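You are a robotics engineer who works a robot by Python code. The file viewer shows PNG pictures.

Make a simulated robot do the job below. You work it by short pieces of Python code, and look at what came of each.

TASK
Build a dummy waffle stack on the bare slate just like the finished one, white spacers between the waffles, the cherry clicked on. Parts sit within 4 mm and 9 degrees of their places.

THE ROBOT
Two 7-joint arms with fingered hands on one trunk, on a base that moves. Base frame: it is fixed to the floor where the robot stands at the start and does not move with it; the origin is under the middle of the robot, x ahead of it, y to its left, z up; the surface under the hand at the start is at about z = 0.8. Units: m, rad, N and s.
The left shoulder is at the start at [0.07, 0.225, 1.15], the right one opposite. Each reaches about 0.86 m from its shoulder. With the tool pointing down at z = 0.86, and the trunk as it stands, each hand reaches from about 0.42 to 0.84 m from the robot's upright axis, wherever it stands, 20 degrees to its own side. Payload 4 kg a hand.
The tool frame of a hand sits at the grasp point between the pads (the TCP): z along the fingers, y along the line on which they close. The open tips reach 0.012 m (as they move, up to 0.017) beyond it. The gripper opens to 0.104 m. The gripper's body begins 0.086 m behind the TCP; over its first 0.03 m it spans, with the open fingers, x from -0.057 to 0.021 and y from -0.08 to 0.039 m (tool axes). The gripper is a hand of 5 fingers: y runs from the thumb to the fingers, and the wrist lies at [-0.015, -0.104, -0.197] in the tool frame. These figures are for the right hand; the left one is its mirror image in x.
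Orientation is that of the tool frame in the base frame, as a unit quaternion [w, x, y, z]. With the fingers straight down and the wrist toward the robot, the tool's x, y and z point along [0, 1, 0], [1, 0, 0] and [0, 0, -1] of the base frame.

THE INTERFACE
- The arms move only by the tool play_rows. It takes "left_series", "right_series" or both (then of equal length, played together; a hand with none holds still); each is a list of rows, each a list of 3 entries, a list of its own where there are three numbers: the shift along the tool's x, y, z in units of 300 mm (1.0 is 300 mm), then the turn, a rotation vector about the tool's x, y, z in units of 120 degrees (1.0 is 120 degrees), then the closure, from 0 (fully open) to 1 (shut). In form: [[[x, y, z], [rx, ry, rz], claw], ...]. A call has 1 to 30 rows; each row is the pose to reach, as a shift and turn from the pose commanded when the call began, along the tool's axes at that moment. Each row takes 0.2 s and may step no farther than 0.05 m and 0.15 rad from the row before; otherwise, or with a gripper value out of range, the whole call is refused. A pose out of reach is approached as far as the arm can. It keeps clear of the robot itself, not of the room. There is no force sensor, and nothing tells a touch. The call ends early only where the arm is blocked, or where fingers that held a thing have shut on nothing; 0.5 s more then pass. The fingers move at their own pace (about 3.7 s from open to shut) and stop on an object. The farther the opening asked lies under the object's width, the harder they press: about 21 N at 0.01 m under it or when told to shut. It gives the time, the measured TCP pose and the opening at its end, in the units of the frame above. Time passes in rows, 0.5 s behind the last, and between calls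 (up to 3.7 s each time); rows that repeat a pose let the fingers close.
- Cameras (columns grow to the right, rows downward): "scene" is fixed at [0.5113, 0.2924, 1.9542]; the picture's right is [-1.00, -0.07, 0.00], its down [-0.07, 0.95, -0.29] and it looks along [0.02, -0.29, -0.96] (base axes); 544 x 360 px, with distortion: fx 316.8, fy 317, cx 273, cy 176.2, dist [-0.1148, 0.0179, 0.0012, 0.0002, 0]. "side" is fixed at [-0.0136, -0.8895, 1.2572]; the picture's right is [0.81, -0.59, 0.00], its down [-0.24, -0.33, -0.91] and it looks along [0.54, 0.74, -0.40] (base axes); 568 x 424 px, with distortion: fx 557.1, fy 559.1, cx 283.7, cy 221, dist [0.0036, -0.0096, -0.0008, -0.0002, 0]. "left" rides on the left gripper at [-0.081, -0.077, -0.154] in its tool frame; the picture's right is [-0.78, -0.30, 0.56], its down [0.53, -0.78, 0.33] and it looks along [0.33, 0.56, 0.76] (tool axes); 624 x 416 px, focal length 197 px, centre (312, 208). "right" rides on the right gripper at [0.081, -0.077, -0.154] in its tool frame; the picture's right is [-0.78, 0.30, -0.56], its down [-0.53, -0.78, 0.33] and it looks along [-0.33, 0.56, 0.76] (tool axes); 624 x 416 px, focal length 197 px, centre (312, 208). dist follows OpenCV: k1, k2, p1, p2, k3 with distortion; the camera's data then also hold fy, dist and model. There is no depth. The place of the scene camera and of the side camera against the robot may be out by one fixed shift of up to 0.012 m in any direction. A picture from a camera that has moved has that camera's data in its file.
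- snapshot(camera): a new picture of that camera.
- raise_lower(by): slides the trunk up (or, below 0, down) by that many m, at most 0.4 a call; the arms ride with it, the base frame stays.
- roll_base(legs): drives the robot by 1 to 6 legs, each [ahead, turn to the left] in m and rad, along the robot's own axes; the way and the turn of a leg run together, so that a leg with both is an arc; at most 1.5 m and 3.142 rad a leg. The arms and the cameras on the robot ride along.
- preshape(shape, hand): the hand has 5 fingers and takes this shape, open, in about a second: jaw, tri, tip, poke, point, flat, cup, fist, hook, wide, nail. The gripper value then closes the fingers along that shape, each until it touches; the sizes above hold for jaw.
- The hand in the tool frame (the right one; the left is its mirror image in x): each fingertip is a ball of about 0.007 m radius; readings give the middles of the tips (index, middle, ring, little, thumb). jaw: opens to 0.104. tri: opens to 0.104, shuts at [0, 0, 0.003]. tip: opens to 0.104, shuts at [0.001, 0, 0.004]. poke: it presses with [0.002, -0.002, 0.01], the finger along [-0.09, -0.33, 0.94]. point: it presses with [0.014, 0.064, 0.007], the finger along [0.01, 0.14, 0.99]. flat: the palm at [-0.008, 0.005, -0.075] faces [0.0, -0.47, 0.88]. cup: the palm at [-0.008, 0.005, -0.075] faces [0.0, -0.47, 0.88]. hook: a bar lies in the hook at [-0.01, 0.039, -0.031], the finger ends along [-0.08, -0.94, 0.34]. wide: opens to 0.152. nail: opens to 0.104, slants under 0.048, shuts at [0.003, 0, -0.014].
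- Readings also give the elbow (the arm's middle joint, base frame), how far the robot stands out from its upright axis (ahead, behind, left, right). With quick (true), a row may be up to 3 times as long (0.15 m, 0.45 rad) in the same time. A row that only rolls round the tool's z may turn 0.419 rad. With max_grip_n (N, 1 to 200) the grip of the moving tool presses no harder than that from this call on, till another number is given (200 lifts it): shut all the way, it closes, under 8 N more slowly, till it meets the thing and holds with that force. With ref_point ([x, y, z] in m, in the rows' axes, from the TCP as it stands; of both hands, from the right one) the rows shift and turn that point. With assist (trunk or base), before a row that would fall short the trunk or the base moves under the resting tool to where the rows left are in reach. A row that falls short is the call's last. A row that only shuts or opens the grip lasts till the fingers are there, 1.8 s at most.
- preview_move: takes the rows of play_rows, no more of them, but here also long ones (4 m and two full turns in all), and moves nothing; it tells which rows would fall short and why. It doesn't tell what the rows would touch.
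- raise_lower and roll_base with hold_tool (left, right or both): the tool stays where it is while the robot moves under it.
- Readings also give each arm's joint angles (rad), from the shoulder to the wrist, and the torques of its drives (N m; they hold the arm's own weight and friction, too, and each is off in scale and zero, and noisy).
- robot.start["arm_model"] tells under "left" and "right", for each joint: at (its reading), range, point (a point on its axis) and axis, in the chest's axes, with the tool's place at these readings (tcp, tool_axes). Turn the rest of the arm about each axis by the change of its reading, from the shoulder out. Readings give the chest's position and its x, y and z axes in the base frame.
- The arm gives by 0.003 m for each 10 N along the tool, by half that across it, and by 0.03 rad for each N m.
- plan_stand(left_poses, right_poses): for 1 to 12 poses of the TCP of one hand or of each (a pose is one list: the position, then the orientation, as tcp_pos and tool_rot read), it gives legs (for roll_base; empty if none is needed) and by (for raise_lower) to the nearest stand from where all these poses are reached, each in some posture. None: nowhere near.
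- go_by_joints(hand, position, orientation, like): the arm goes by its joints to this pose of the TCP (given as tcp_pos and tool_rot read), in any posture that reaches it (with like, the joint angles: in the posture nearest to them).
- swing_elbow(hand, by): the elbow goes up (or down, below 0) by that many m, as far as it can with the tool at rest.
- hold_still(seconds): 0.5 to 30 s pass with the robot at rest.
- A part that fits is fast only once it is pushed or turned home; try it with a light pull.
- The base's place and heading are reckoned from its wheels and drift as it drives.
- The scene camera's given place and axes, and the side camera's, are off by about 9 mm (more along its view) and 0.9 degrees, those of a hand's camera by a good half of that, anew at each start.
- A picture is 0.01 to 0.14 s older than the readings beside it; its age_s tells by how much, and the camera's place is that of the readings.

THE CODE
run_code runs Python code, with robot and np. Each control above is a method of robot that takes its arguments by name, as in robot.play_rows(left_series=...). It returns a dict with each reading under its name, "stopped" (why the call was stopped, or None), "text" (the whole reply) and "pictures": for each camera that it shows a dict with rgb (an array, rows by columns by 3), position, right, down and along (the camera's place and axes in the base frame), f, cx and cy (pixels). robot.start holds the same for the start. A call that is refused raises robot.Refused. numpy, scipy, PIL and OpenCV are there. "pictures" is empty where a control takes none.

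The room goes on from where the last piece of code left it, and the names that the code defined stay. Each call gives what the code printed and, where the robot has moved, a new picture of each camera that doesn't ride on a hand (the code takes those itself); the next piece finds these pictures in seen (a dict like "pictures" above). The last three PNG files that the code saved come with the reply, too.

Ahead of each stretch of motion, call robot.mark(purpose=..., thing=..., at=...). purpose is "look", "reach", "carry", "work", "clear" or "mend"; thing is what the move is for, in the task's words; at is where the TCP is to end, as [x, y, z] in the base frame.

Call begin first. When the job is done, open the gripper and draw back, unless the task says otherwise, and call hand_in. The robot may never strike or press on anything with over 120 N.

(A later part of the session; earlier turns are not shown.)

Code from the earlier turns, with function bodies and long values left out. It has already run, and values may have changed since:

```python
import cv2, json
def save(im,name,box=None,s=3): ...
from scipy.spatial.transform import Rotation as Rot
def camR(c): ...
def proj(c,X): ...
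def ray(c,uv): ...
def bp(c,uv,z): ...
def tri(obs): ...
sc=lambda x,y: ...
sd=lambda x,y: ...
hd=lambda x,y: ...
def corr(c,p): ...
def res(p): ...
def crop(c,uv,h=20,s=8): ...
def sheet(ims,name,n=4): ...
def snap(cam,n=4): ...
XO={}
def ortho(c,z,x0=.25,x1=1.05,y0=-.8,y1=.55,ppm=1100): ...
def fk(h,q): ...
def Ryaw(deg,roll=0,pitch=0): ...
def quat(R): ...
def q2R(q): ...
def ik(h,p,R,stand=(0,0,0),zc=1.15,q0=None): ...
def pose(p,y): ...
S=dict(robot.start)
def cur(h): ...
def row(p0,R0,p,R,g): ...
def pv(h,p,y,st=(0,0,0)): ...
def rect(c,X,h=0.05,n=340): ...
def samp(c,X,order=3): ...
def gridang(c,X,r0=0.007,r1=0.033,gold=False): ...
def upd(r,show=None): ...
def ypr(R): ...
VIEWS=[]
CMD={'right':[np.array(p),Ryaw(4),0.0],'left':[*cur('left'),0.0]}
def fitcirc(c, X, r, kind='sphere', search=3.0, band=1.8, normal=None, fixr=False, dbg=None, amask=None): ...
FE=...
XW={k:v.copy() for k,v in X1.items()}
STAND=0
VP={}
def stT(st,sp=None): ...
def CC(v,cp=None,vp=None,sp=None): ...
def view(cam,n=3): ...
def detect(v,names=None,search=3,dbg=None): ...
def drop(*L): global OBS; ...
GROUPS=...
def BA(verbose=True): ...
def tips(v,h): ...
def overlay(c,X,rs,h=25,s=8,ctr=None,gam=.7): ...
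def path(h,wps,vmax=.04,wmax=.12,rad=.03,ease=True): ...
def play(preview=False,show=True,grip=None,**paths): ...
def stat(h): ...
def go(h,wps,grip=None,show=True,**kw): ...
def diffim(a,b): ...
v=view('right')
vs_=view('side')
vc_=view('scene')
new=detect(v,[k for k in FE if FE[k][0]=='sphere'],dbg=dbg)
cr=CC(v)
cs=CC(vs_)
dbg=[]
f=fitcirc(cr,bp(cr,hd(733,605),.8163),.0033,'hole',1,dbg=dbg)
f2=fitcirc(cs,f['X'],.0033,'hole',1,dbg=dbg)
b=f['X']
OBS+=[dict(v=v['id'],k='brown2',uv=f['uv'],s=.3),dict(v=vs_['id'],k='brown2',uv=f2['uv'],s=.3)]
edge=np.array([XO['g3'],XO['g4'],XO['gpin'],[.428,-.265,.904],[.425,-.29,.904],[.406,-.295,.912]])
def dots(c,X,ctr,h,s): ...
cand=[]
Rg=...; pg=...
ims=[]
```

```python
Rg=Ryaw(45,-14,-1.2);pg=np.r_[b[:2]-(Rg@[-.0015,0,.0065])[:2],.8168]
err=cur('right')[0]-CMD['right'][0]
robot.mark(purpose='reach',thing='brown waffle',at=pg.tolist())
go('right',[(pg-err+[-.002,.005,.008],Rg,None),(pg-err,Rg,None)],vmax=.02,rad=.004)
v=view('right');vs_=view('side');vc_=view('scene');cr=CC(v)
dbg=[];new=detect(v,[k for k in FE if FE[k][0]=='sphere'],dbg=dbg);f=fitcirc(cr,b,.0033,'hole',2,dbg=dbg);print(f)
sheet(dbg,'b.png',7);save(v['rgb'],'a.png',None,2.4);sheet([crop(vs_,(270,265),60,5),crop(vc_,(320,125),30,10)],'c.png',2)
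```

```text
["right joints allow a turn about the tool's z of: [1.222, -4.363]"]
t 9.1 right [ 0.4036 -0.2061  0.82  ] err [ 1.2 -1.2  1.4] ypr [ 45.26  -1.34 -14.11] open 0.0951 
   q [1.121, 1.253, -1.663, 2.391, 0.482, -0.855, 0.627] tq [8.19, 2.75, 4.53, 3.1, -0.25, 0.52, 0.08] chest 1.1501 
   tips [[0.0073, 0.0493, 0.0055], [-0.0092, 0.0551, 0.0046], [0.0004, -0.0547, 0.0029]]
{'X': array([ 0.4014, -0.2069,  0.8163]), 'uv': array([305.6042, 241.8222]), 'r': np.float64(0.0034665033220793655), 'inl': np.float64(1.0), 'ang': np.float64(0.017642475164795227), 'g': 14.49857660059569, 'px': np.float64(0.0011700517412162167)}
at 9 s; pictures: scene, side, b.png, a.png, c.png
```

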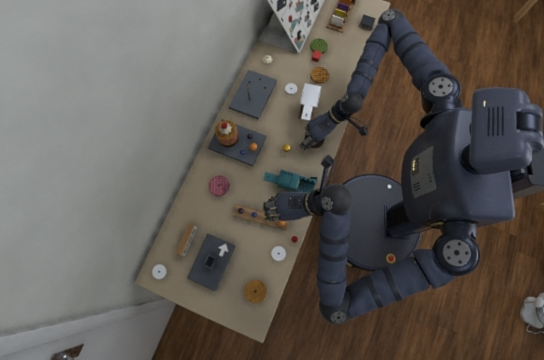

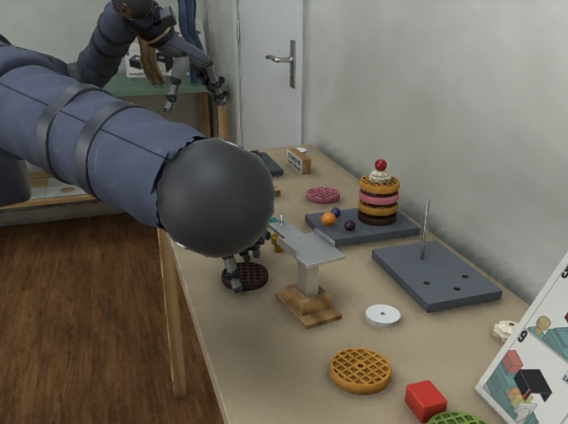

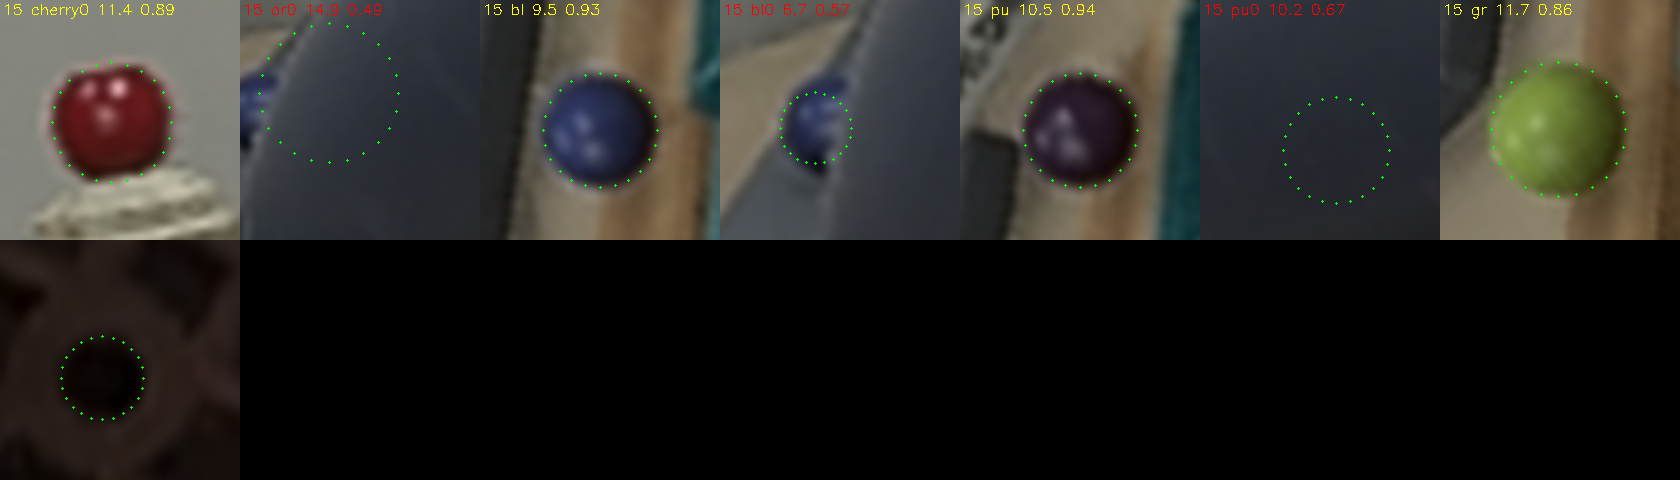

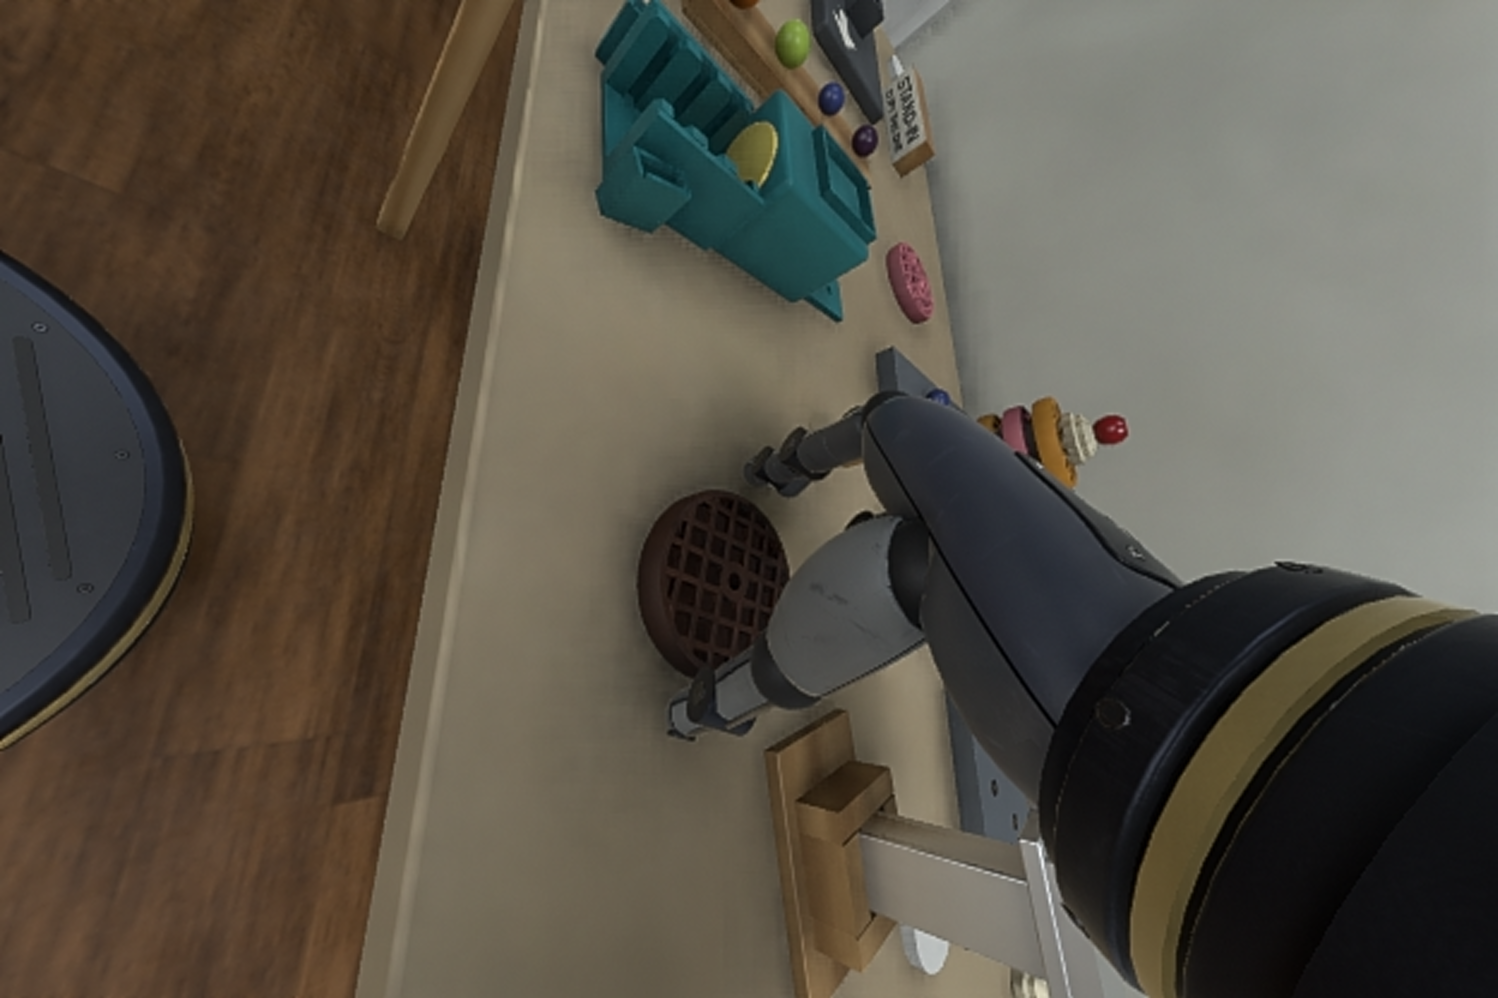

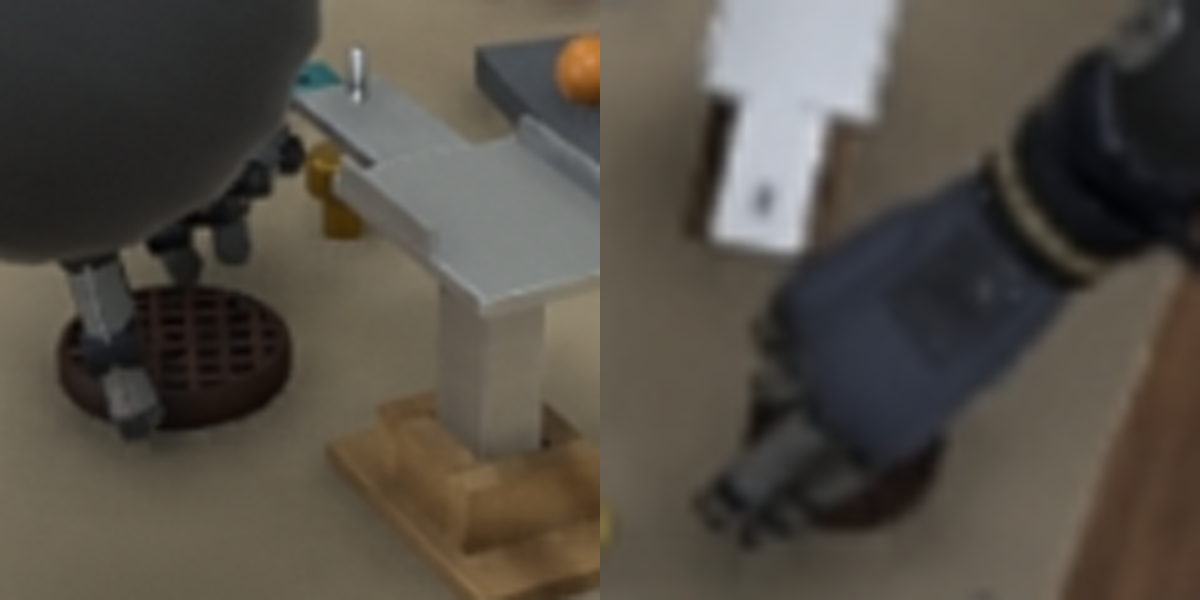

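```python
OBS+=new+[dict(v=v['id'],k='brown2',uv=f['uv'],s=.3)]
dbg=[];n2=detect(v,['h1'],dbg=dbg)
RES=BA(['brown2','rodtop','cherry','spR','rodbase'])
for i in (4,7,12,15):
    w=VIEWS[i];a,bb,_=fk('right',w['S']['right_joint angles']);Rc=np.array(w['S']['chest axes']).T
    print(i,((Rc@a+w['S']['chest position']-w['S']['right_tcp_pos'])*1e3).round(1),w['S']['chest axes'],w['S']['chest position'], (q2R(w['S']['right_tool_rot']).T@(w['position']-w['S']['right_tcp_pos'])*1e3).round(2))
sheet([overlay(CC(w),list(tips(w,'right')[[0,1,4]])+[XW['brown2']],[.007]*3+[-.0033],hh,s) for w,hh,s in ((v,70,5),(vs_,35,10))],'a.png',2)
```

```text
scene [-2.1 -1.7 16.1 -9.4 -8.7  1.4] [4.9 3.8 2.2 3.1 4.3 2.2]
side [  1.1   5.9 -11.3   8.5  -2.6   0.9] [1.6 1.3 1.5 1.3 1.6 1.6]
left [ 1.5 -1.   7.5  6.8 -5.1 -4.5] [0.8 0.8 0.9 2.4 2.4 1.9]
right [  3.9   3.5  -4.8  -5.2  -3.3 -10.8] [0.5 0.6 0.7 1.8 1.3 1.4]
vp 4 [ 0.3 -0.3  0.5 -0.6 -1.1 -0.2] n 11
vp 7 [-0.1  0.4 -0.4 -0.4  0.7  1.2] n 6
vp 12 [-0.1  0.2 -0.3  0.1  0.3 -0.3] n 4
vp 15 [ 0.3 -0.5  0.3  0.6 -0.2 -1. ] n 5
stands {0: array([0., 0., 0.])}
outl []
brown2 [ 0.4018 -0.208   0.8163] [0.6 0.5 0.7]
rodtop [ 0.6667 -0.3526  0.9284] [1.  0.9 1.3]
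cherry [0.4567 0.1807 0.8125] [0.8 0.9 1. ]
spR [ 0.5037 -0.423   0.8099] [0.9 0.7 0.9]
rodbase [ 0.6667 -0.3526  0.8193] [1.  0.9 0.8]
4 [-0.3 -0.6  0.7] [[1.0, 0.0, -0.0002], [0.0, 1.0, 0.0001], [0.0002, -0.0001, 1.0]] [0.0002, 0.0002, 1.1506] [  80.61  -77.92 -152.68]
7 [0.9 0.4 1.5] [[1.0, 0.0, -0.0002], [0.0, 1.0, 0.0], [0.0002, 0.0, 1.0]] [0.0015, 0.0006, 1.1499] [  80.78  -77.24 -155.15]
12 [2.2 0.5 1. ] [[1.0, 0.0, -0.0001], [0.0, 1.0, 0.0], [0.0001, 0.0, 1.0]] [0.0012, -0.0001, 1.1501] [  81.49  -75.83 -154.82]
15 [0.7 0.7 0.3] [[1.0, 0.0, -0.0002], [0.0, 1.0, 0.0001], [0.0002, -0.0001, 1.0]] [0.0013, -0.0001, 1.1501] [  82.36  -76.38 -153.54]
at 9 s; pictures: a.png
```

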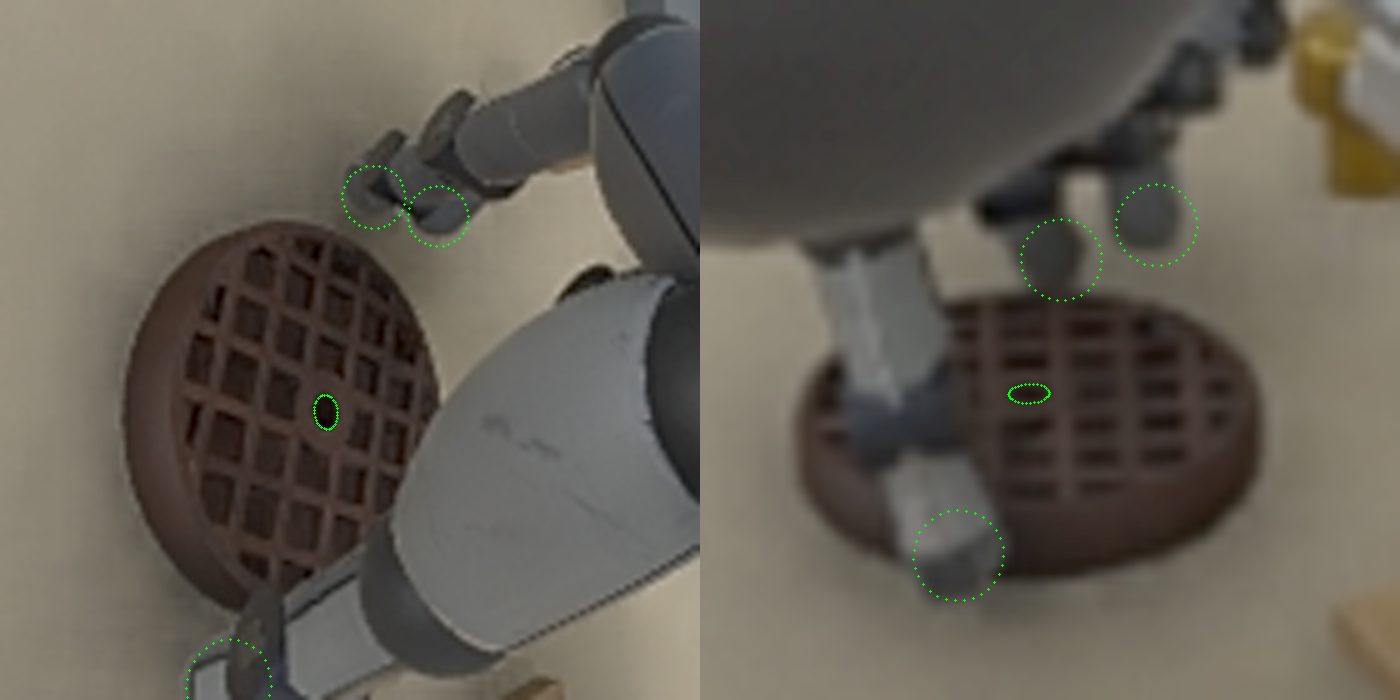

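```python
HE={}
for i,h in ((3,'right'),(2,'left')):
    w=VIEWS[i];R=q2R(w['S'][h+'_tool_rot']);print(R.T@(w['position']-w['S'][h+'_tcp_pos'])*1e3,'\n',R.T@camR(w));HE[h]=(R.T@(w['position']-w['S'][h+'_tcp_pos']),R.T@camR(w))
    c=robot.start['pictures'];print(c.keys())
def camtcp(c,h):
    R=camR(c)@HE[h][1].T;return c['position']-R@HE[h][0],R
cm={4:np.array([.409,-.135,1.0]),7:np.array([.4086,-.1331,.85]),12:np.array([.4021,-.1931,.8328]),15:CMD['right'][0]}
for i in (4,7,12,15):
    w=VIEWS[i];p,R=camtcp(w,'right');print(i,'cam-cmd',((p-cm[i])*1e3).round(1),'read-cmd',((w['S']['right_tcp_pos']-cm[i])*1e3).round(1),ypr(R),ypr(q2R(w['S']['right_tool_rot'])),'vp',(VP[i]*1e3).round(1))
for k in range(3):
    r=robot.snapshot(camera='right');p,R=camtcp(r['pictures']['right'],'right');print(((p-cm[15])*1e3).round(1),ypr(R),r['text'])
```

```text
[  82.7089  -75.4321 -152.1768] 
 [[-0.7754 -0.5347 -0.336 ]
 [ 0.2945 -0.7768  0.5566]
 [-0.5586  0.3327  0.7598]]
dict_keys(['scene', 'right', 'left', 'side'])
[ -80.9  -78.4 -153.6] 
 [[-0.7776  0.5327  0.3339]
 [-0.2949 -0.7781  0.5547]
 [ 0.5553  0.3329  0.7621]]
dict_keys(['scene', 'right', 'left', 'side'])
4 cam-cmd [-2.1 -0.8 -0. ] read-cmd [ 0.5  1.1 -0.2] [4.   0.15 0.25] [4.05 0.08 0.08] vp [ 0.3 -0.3  0.5 -0.6 -1.1 -0.2]
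7 cam-cmd [-4.4 -1.6  1.4] read-cmd [-2.5  0.3 -1.3] [3.98 0.22 0.28] [4.05 0.16 0.17] vp [-0.1  0.4 -0.4 -0.4  0.7  1.2]
12 cam-cmd [-1.8 -2.   1. ] read-cmd [-1.7 -1.4 -1.8] [ 23.37  -0.93 -11.76] [ 23.23  -0.99 -11.72] vp [-0.1  0.2 -0.3  0.1  0.3 -0.3]
15 cam-cmd [-0.1 -2.2  2.1] read-cmd [ 1.2 -1.2  1.4] [ 45.19  -1.1  -13.95] [ 45.26  -1.34 -14.11] vp [ 0.3 -0.5  0.3  0.6 -0.2 -1. ]
[-0.1 -2.2  2.1] [ 45.19  -1.1  -13.95] taken
[-0.1 -2.2  2.1] [ 45.19  -1.1  -13.95] taken
[-0.1 -2.2  2.1] [ 45.19  -1.1  -13.95] taken
at 9 s; pictures: none, as the robot has not moved
```

```python
Rn=np.mean([q2R(VIEWS[i]['S']['right_tool_rot']).T@camR(VIEWS[i]) for i in (3,4,7,12,15)],0);u,_,vt=np.linalg.svd(Rn);Rn=u@vt
M=np.diag([-1,1,1.])
HE={'right':(np.array([.0812,-.077,-.1537]),Rn),'left':(np.array([-.0812,-.077,-.1537]),M@Rn@M)}
print(HE['left'][1])
def fixview(c):
    h=c['cam']
    if h not in HE or 'raw' in c: return c
    c['raw']=(c['position'].copy(),camR(c),c['S'][h+'_tcp_pos'],c['S'][h+'_tool_rot'])
    p,R=camtcp(c,h);p=(p+c['S'][h+'_tcp_pos'])/2;R=Rot.from_matrix([R,q2R(c['S'][h+'_tool_rot'])]).mean().as_matrix()
    c['S'][h+'_tcp_pos']=p;c['S'][h+'_tool_rot']=quat(R);c['position']=p+R@HE[h][0];c['right'],c['down'],c['along']=(R@HE[h][1]).T
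    return c
for w in VIEWS: fixview(w)
def view(cam,n=3):
    c=snap(cam,n);c.pop('_all');c['cam']=cam;c['S']=dict(S);c['id']=len(VIEWS);c['st']=STAND;c['cmd']={h:list(x) for h,x in CMD.items()};VIEWS.append(c);return fixview(c)
def tcpw(v):
    """best estimate of the tool's pose (world) at a hand view"""
    h=v['cam'];vp=VP.get(v['id'],np.zeros(6));Rs,ts=stT(v['st'])
    return Rs@(v['S'][h+'_tcp_pos']+vp[:3])+ts,Rs@Rot.from_rotvec(vp[3:]).as_matrix()@q2R(v['S'][h+'_tool_rot'])
for h,i in (('left',2),('right',3)):
    VIEWS[1]['S']=dict(VIEWS[1]['S']);VIEWS[1]['S'][h+'_tcp_pos']=VIEWS[i]['S'][h+'_tcp_pos']
RES=BA(['brown2','rodtop','cherry','spR','rodbase'])
p,R=tcpw(v);b=XW['brown2'];pg=np.r_[b[:2]-(Rg@[-.0008,-.001,.0065])[:2],b[2]+.0002];print(p,pg,CMD['right'][0])
tg=CMD['right'][0]+(pg-p)
play(right=[(tg,Rg,.08),(tg,Rg,.1),(tg,Rg,.45)],grip=10)
v=view('right');vs_=view('side');cr=CC(v)
sheet([overlay(CC(w),list(tips(w,'right')[[0,1,4]])+[XW['brown2']],[.007]*3+[-.0033],hh,s) for w,hh,s in ((v,70,5),(vs_,35,10))],'a.png',2)
print(tips(v,'right')[[0,1,4]])
```

```text
[[-0.7761  0.5343  0.3349]
 [-0.2954 -0.7772  0.5556]
 [ 0.5571  0.3323  0.7611]]
scene [-2.1 -1.6 14.6 -9.3 -8.6  1.9] [4.9 3.8 2.2 3.1 4.3 2.2]
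side [  0.6   7.2 -13.3   9.   -2.1   0.8] [1.6 1.3 1.5 1.3 1.6 1.6]
left [ 2.   0.3  7.1  7.6 -4.8 -5.4] [0.8 0.8 0.9 2.4 2.4 1.9]
right [  3.2   4.3  -4.8  -4.4  -2.3 -10.1] [0.5 0.6 0.7 1.8 1.3 1.4]
vp 4 [-0.1 -0.5  0.4 -0.6 -0.2 -0.9] n 11
vp 7 [-0.1  0.1 -0.   0.2 -0.   0.3] n 6
vp 12 [ 0.2  0.5  0.1 -0.1 -0.2  0.9] n 4
vp 15 [-0.  -0.3 -0.4 -0.2  0.9 -0.5] n 5
stands {0: array([0., 0., 0.])}
outl []
brown2 [ 0.4012 -0.2087  0.8156] [0.6 0.5 0.7]
rodtop [ 0.6668 -0.3535  0.9279] [1.  0.9 1.3]
cherry [0.4566 0.1808 0.8117] [0.8 0.8 0.9]
spR [ 0.5033 -0.424   0.8092] [0.9 0.7 0.9]
rodbase [ 0.6667 -0.3535  0.8186] [1.  0.9 0.8]
[ 0.4032 -0.2059  0.8192] [ 0.4002 -0.2064  0.8158] [ 0.4024 -0.2049  0.8186]
["right joints allow a turn about the tool's z of: [1.222, -4.363]"]
t 10.9 right [ 0.3999 -0.2057  0.8146] err [ 0.5 -0.3 -0.6] ypr [ 45.03  -1.28 -13.89] open 0.0713 
   q [1.105, 1.253, -1.667, 2.393, 0.457, -0.855, 0.641] tq [9.01, 2.06, 4.51, 3.11, -0.2, 0.34, 0.03] chest 1.1501 
   tips [[0.009, 0.0446, 0.0039], [-0.0093, 0.0448, 0.0033], [0.0, -0.0406, 0.0029]]
[[ 0.4256 -0.1681  0.8103]
 [ 0.4381 -0.1805  0.8153]
 [ 0.3714 -0.2345  0.8116]]
at 11 s; pictures: scene, side, a.png
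```

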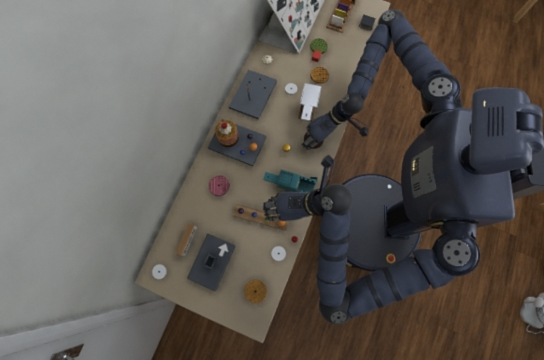

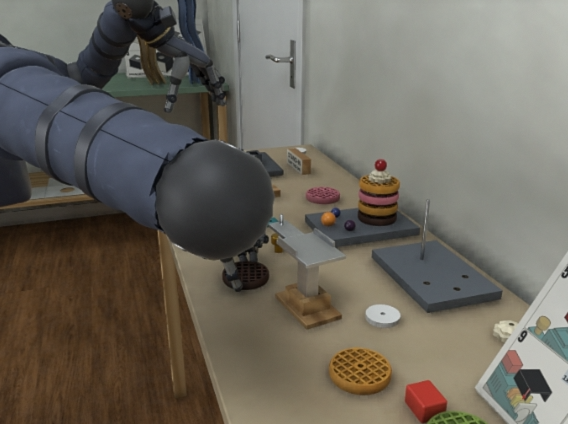

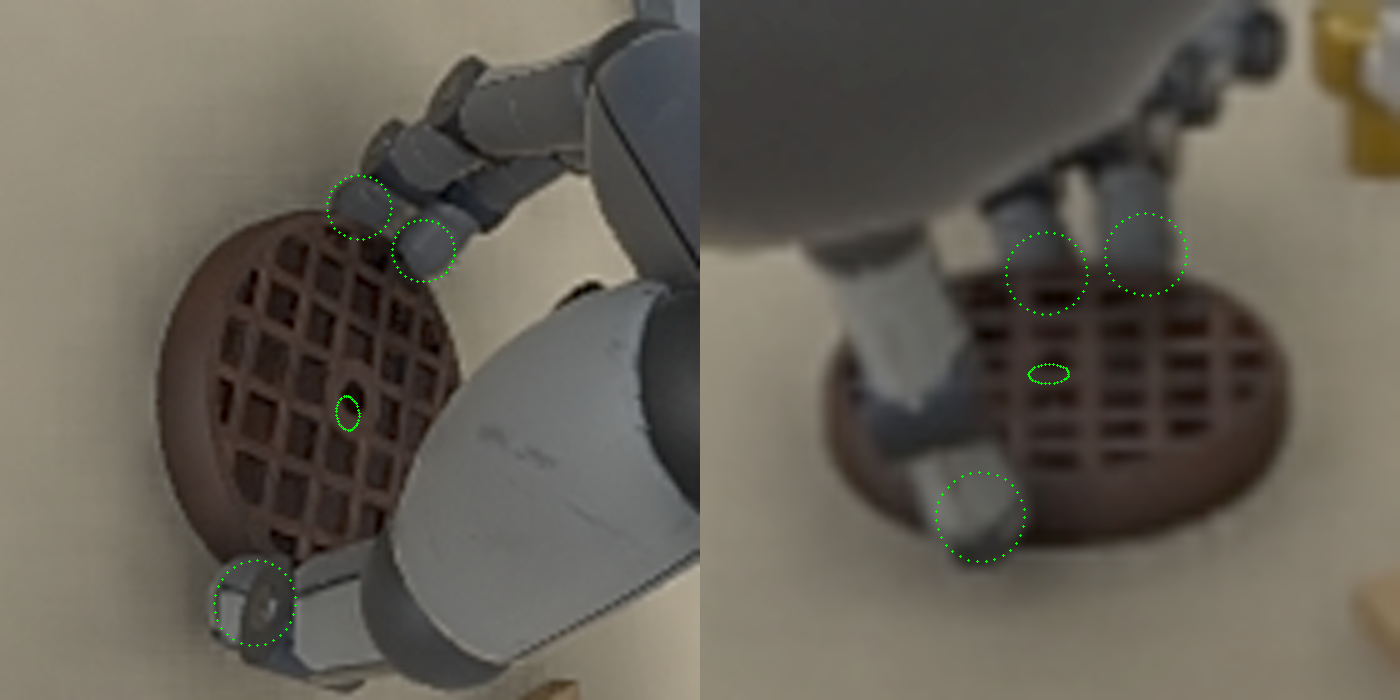

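```python
SPH=lambda:[k for k in FE if FE[k][0]=='sphere']
HM=np.zeros((416,624),np.uint8)
cv2.fillPoly(HM,[np.array([[355,160],[385,158],[500,235],[560,228],[624,252],[624,416],[470,416],[430,350],[425,305],[385,272],[330,297],[312,270],[330,228],[360,210]])],1)
HMASK={'right':HM,'left':HM[:,::-1]}
def det(v,names=None,search=3,dbg=None):
    c=CC(v);names=list(names or FE)
    if v['cam'] in HMASK:
        m=cv2.dilate(np.ascontiguousarray(HMASK[v['cam']]),np.ones((13,13),np.uint8));keep=[]
        for k in names:
            u=proj(c,XW[k])[0].round().astype(int)
            if 0<=u[0]<624 and 0<=u[1]<416 and not m[u[1],u[0]]: keep.append(k)
        names=keep
    return detect(v,names,search,dbg) if names else []
dbg=[];OBS+=det(v,SPH(),dbg=dbg);BA(False)
cr=CC(v);f=fitcirc(cr,XW['brown2']+[.002,.002,0],.0033,'hole',2,dbg=dbg);p,R=tcpw(v)
HOLD=dict(c=R.T@(f['X']-p),n=R.T@[0,0,1],v=v,uv=f['uv']);print(f,HOLD['c'],gridang(cr,f['X'],.007,.022))
Rp=Ryaw(57,-14,-1.2);rod=XW['rodtop']
robot.mark(purpose='carry',thing='brown waffle',at=[rod[0],rod[1],0.865])
p0=CMD['right'][0]
go('right',[(p0+[-.002,.004,.012],None,None),(p0+[-.003,.025,.035],None,None)],vmax=.015,rad=.008)
v=view('right');vs_=view('side')
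def cmp(v,h=50,s=6):
    a,b=[(255*(crop(w,HOLD['uv'],h,s)/255.)**.6).astype(np.uint8) for w in (HOLD['v'],v)]
    e=cv2.Canny(cv2.GaussianBlur(a,(0,0),2),12,30);c=b.copy();c[e>0]=(0,255,0);return [a,b,c]
sheet(cmp(v)+[crop(vs_,proj(CC(vs_),cur('right')[0])[0],50,6)],'a.png',2)
```

```text
{'X': array([ 0.404 , -0.2063,  0.8156]), 'uv': array([312.2572, 238.1077]), 'r': np.float64(0.00342888384739224), 'inl': np.float64(1.0), 'ang': np.float64(0.017438798396095433), 'g': 16.419635675894902, 'px': np.float64(0.001194368126979638)} [-0.0037  0.0024  0.0007] (np.float64(-33.0), np.float64(29.1))
["right joints allow a turn about the tool's z of: [0.175, -4.363]"]
t 12.2 right [ 0.3977 -0.1812  0.85  ] err [ 1.3 -0.8 -0.2] ypr [ 45.03  -1.28 -13.89] open 0.0705 
   q [1.197, 1.19, -1.648, 2.459, 0.545, -0.986, 0.67] tq [9.54, 1.14, 4.85, 2.99, -0.32, 0.4, 0.06] chest 1.1507 
   tips [[0.009, 0.0446, 0.0039], [-0.0094, 0.0433, 0.0039], [0.0003, -0.0409, 0.0035]]
at 12 s; pictures: scene, side, a.png
```

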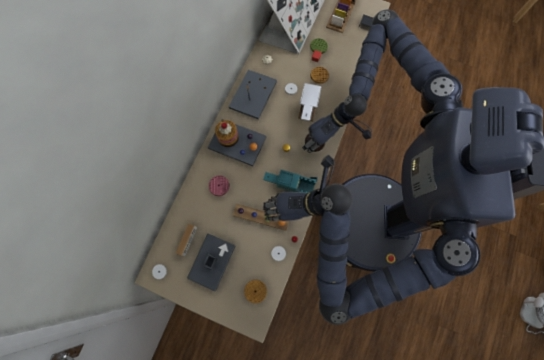

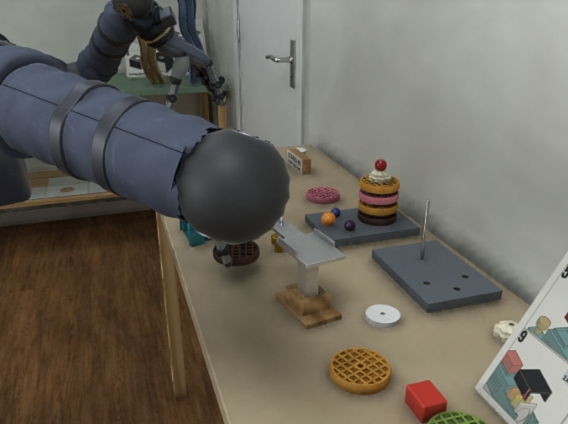

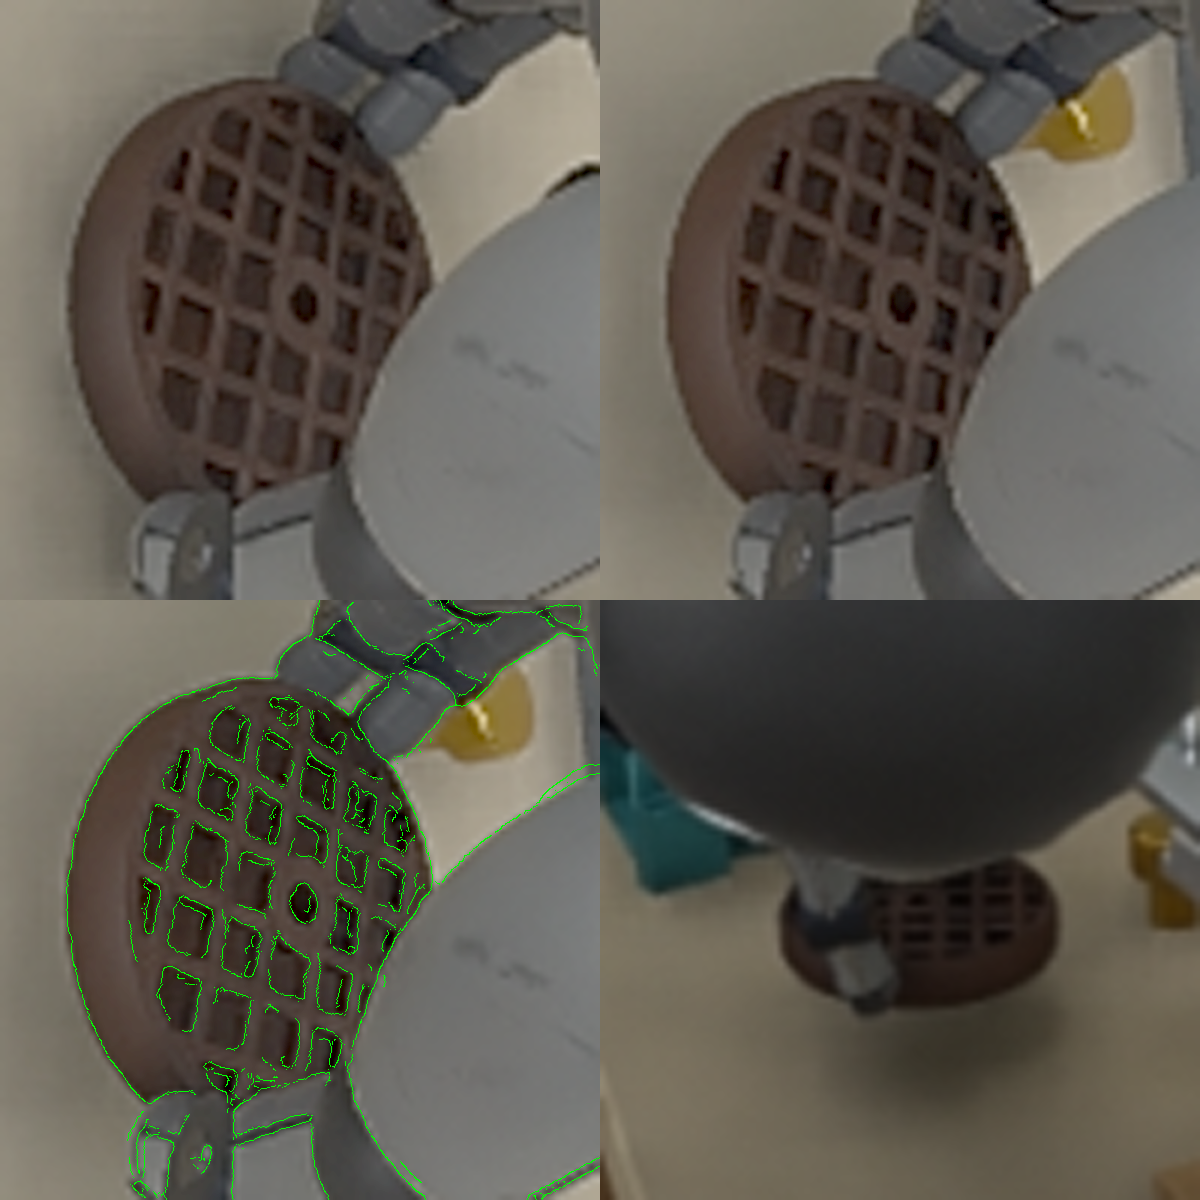

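```python
Rp=Ryaw(59,-14,-1.2)
pt=rod+[0,0,.0148+.047]-Rp@HOLD['c']
go('right',[([.41,-.165,.975],Ryaw(48,-14,-1.2),None),(pt,Rp,None)],vmax=.038,rad=.04)
v=view('right');vs_=view('side');vc_=view('scene')
dbg=[];new=det(v,SPH()+['h1','h2','h3','spR','cream','goldR'],dbg=dbg)
sheet(dbg,'b.png',7);save(v['rgb'],'a.png',None,2.4)
sheet(cmp(v)[2:]+[crop(vs_,proj(CC(vs_),rod)[0],50,6),crop(v,proj(CC(v),rod)[0],20,15),crop(vs_,proj(CC(vs_),rod)[0],20,15)],'c.png',2)
```

```text
["right joints allow a turn about the tool's z of: [3.665, -1.047]"]
t 15.4 right [ 0.6629 -0.353   0.9882] err [ 0.7  0.7 -1.1] ypr [ 59.42  -1.23 -14.07] open 0.0704 
   q [1.513, 0.963, -1.367, 1.218, 1.834, -1.084, -0.934] tq [17.6, -0.28, 6.43, 1.26, 0.54, 0.79, 0.11] chest 1.1503 
   tips [[0.009, 0.0446, 0.0039], [-0.0094, 0.0433, 0.0039], [0.0003, -0.0409, 0.0035]]
at 15 s; pictures: scene, side, b.png, a.png, c.png
```

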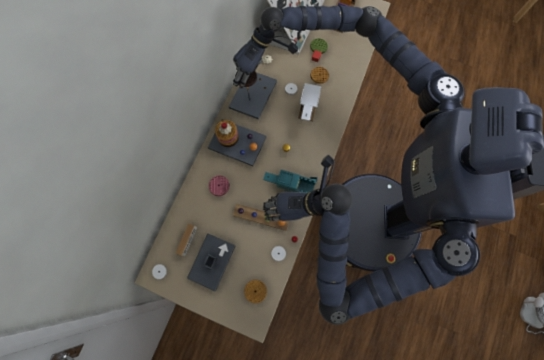

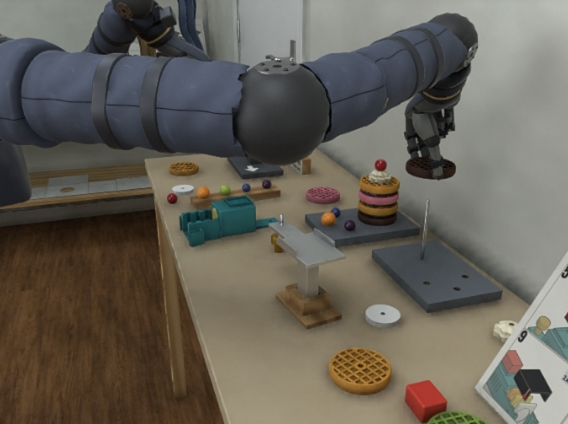

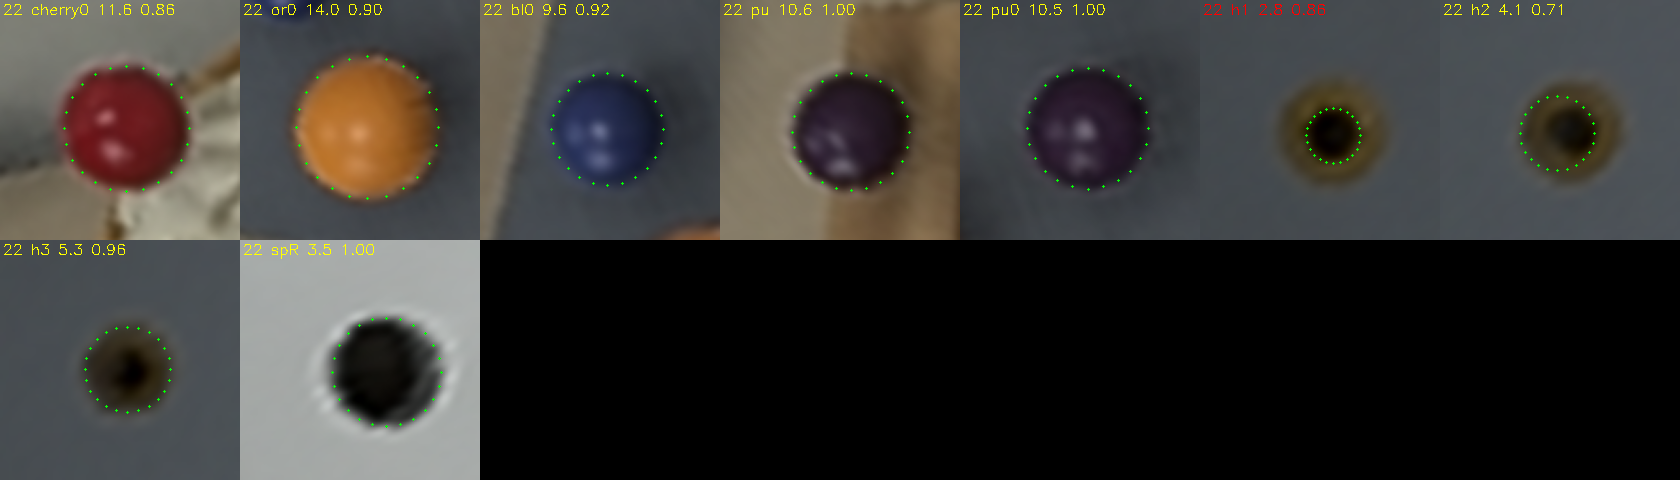

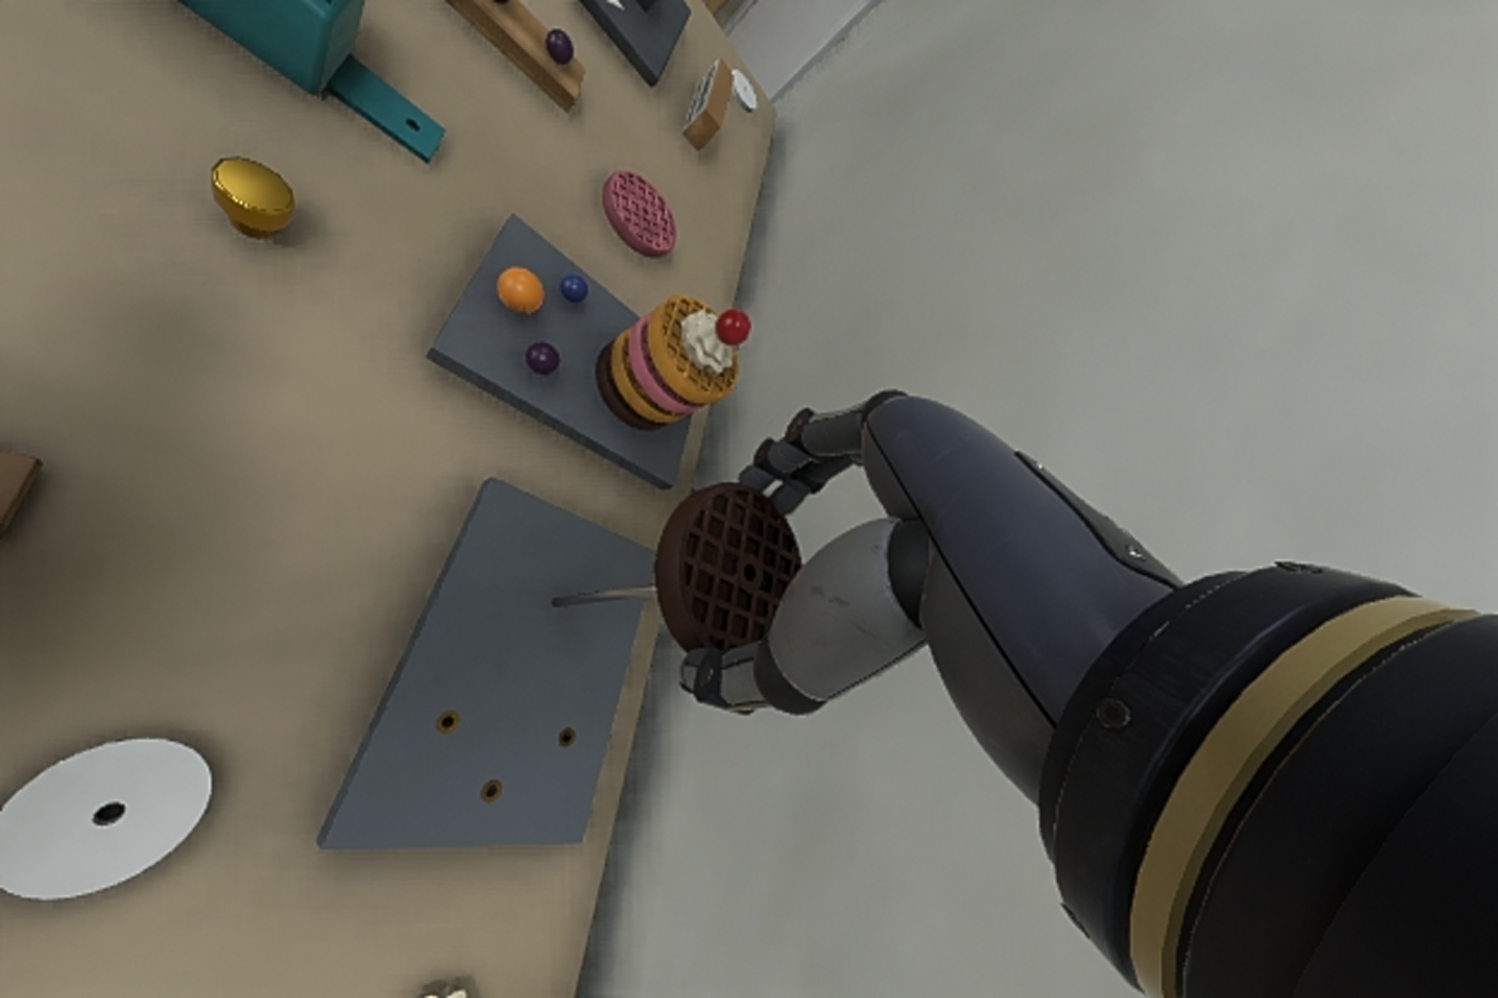

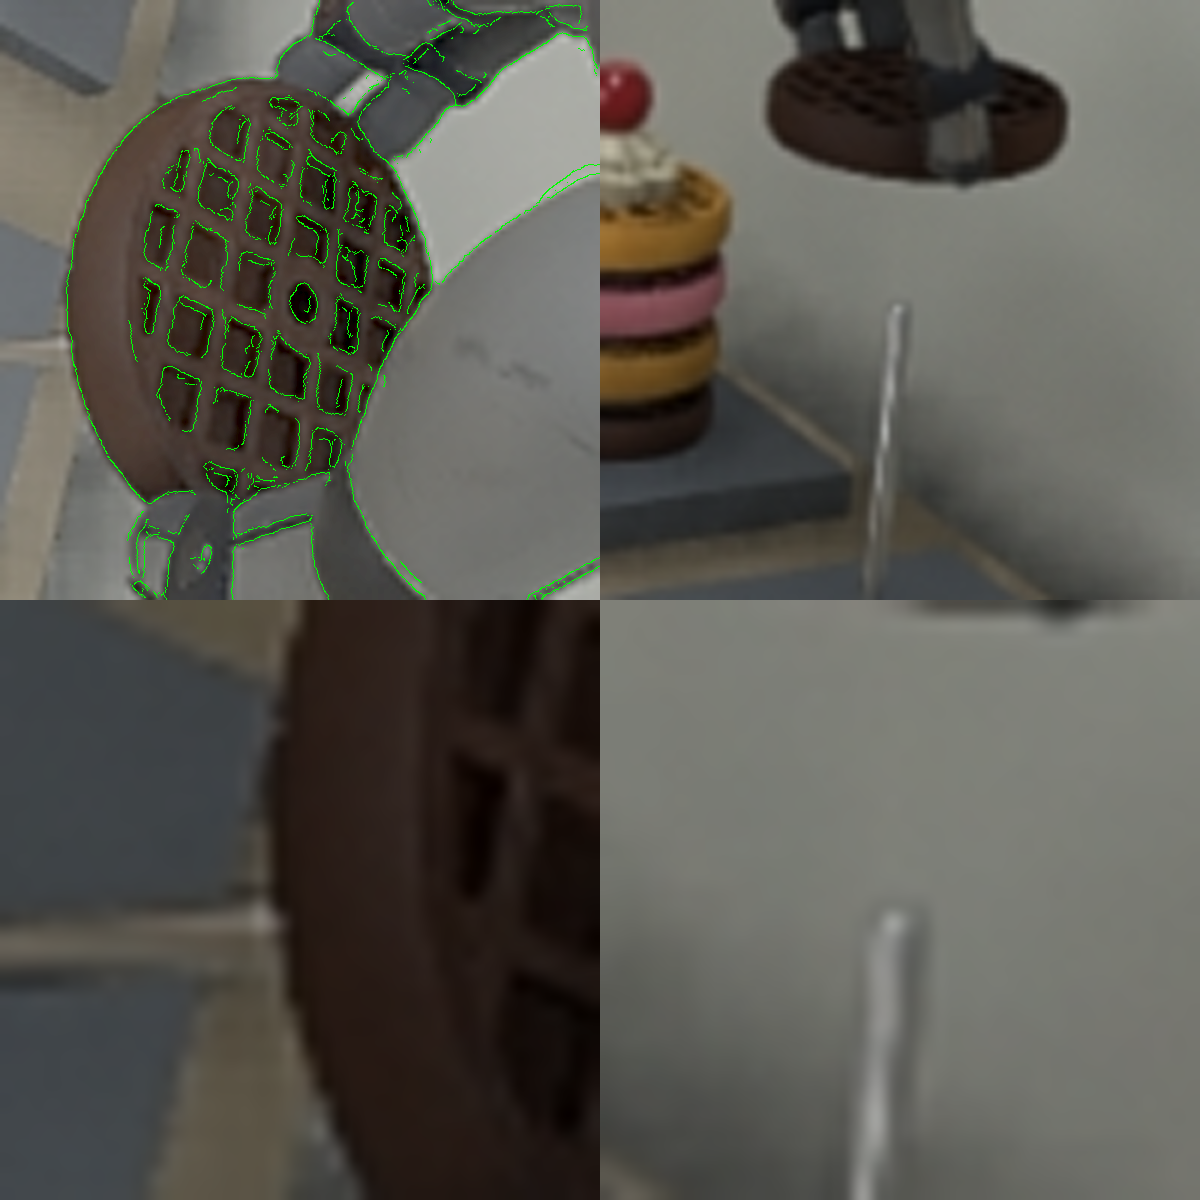

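```python
OBS+=[o for o in new if o['k'] not in('h1','h2','h3')]
for k in('h1','h2','h3'): FE[k]=('ring',.0052)
for k in('spR','spM','spF'): FE[k]=('hole',.0035)
dbg=[];OBS+=det(v,['h1','h2','h3'],dbg=dbg)
for k,u in dict(s1=(492,478),s2=(326,848),s3=(581,841),m1=(514,213),m2=(432,346),m3=(672,481)).items(): OBS.append(dict(v=v['id'],k=k,uv=hd(*u),s=.7))
BA(['rodbase','rodtop','h1','h2','h3','spR'])
def rodimg(w,z0=.812,z1=.936):
    c=CC(w);X=XW['rodbase'];d=X-c['position'];e=np.array([d[1],-d[0],0]);e/=np.linalg.norm(e)
    a=np.linspace(-.008,.008,241);z=np.linspace(z1,z0,744);A,Z=np.meshgrid(a,z)
    im=samp(c,np.c_[X[0]+A.ravel()*e[0],X[1]+A.ravel()*e[1],Z.ravel()]).reshape(744,241,3)
    im=(255*(np.clip(im,0,255)/255.)**.8).astype(np.uint8);o=im.copy()
    for x in (-.0025,0,.0025): o[::12,int(round(120+x*15000))]=(0,255,0)
    for zz in (XW['rodbase'][2],XW['rodtop'][2]): o[int((z1-zz)/(z1-z0)*743),::6]=(255,0,0)
    cv2.putText(o,'%d'%w['id'],(2,14),0,.5,(255,255,0));return o,im,e
sheet([rodimg(VIEWS[i])[0] for i in (0,1,2,3,7,22)],'a.png',6);sheet(dbg,'b.png',3)
```

```text
scene [-2.3 -1.7 16.  -8.7 -8.3  3.7] [4.9 3.7 2.1 3.1 4.2 2. ]
side [ -0.5   7.2 -13.1   8.9  -0.7   1.8] [1.4 1.2 1.3 1.3 1.4 1.5]
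left [ 2.1  0.3  7.2  9.1 -3.6 -4.2] [0.8 0.8 0.9 2.2 2.3 1.8]
right [ 3.4  4.  -4.7 -6.3 -1.5 -8.4] [0.5 0.5 0.7 1.5 1.1 1.1]
vp 12 [ 0.1  0.5  0.  -0.2 -0.   0.9] n 4
vp 15 [-0.1 -0.3 -0.4 -0.2  1.2 -0.2] n 5
vp 18 [ 0.   0.  -0.1 -0.4  0.   0.2] n 4
vp 22 [ 0.3  0.2  0.4  1.6 -0.4 -1.5] n 14
stands {0: array([0., 0., 0.])}
outl []
rodbase [ 0.6659 -0.3543  0.8189] [0.9 0.8 0.7]
rodtop [ 0.666  -0.3543  0.928 ] [0.9 0.8 1.3]
h1 [ 0.6099 -0.4137  0.8189] [0.8 0.7 0.7]
h2 [ 0.6331 -0.4535  0.8189] [0.7 0.6 0.7]
h3 [ 0.6759 -0.4361  0.8189] [0.8 0.6 0.7]
spR [ 0.5027 -0.4245  0.8095] [0.7 0.5 0.7]
at 15 s; pictures: a.png, b.png
```

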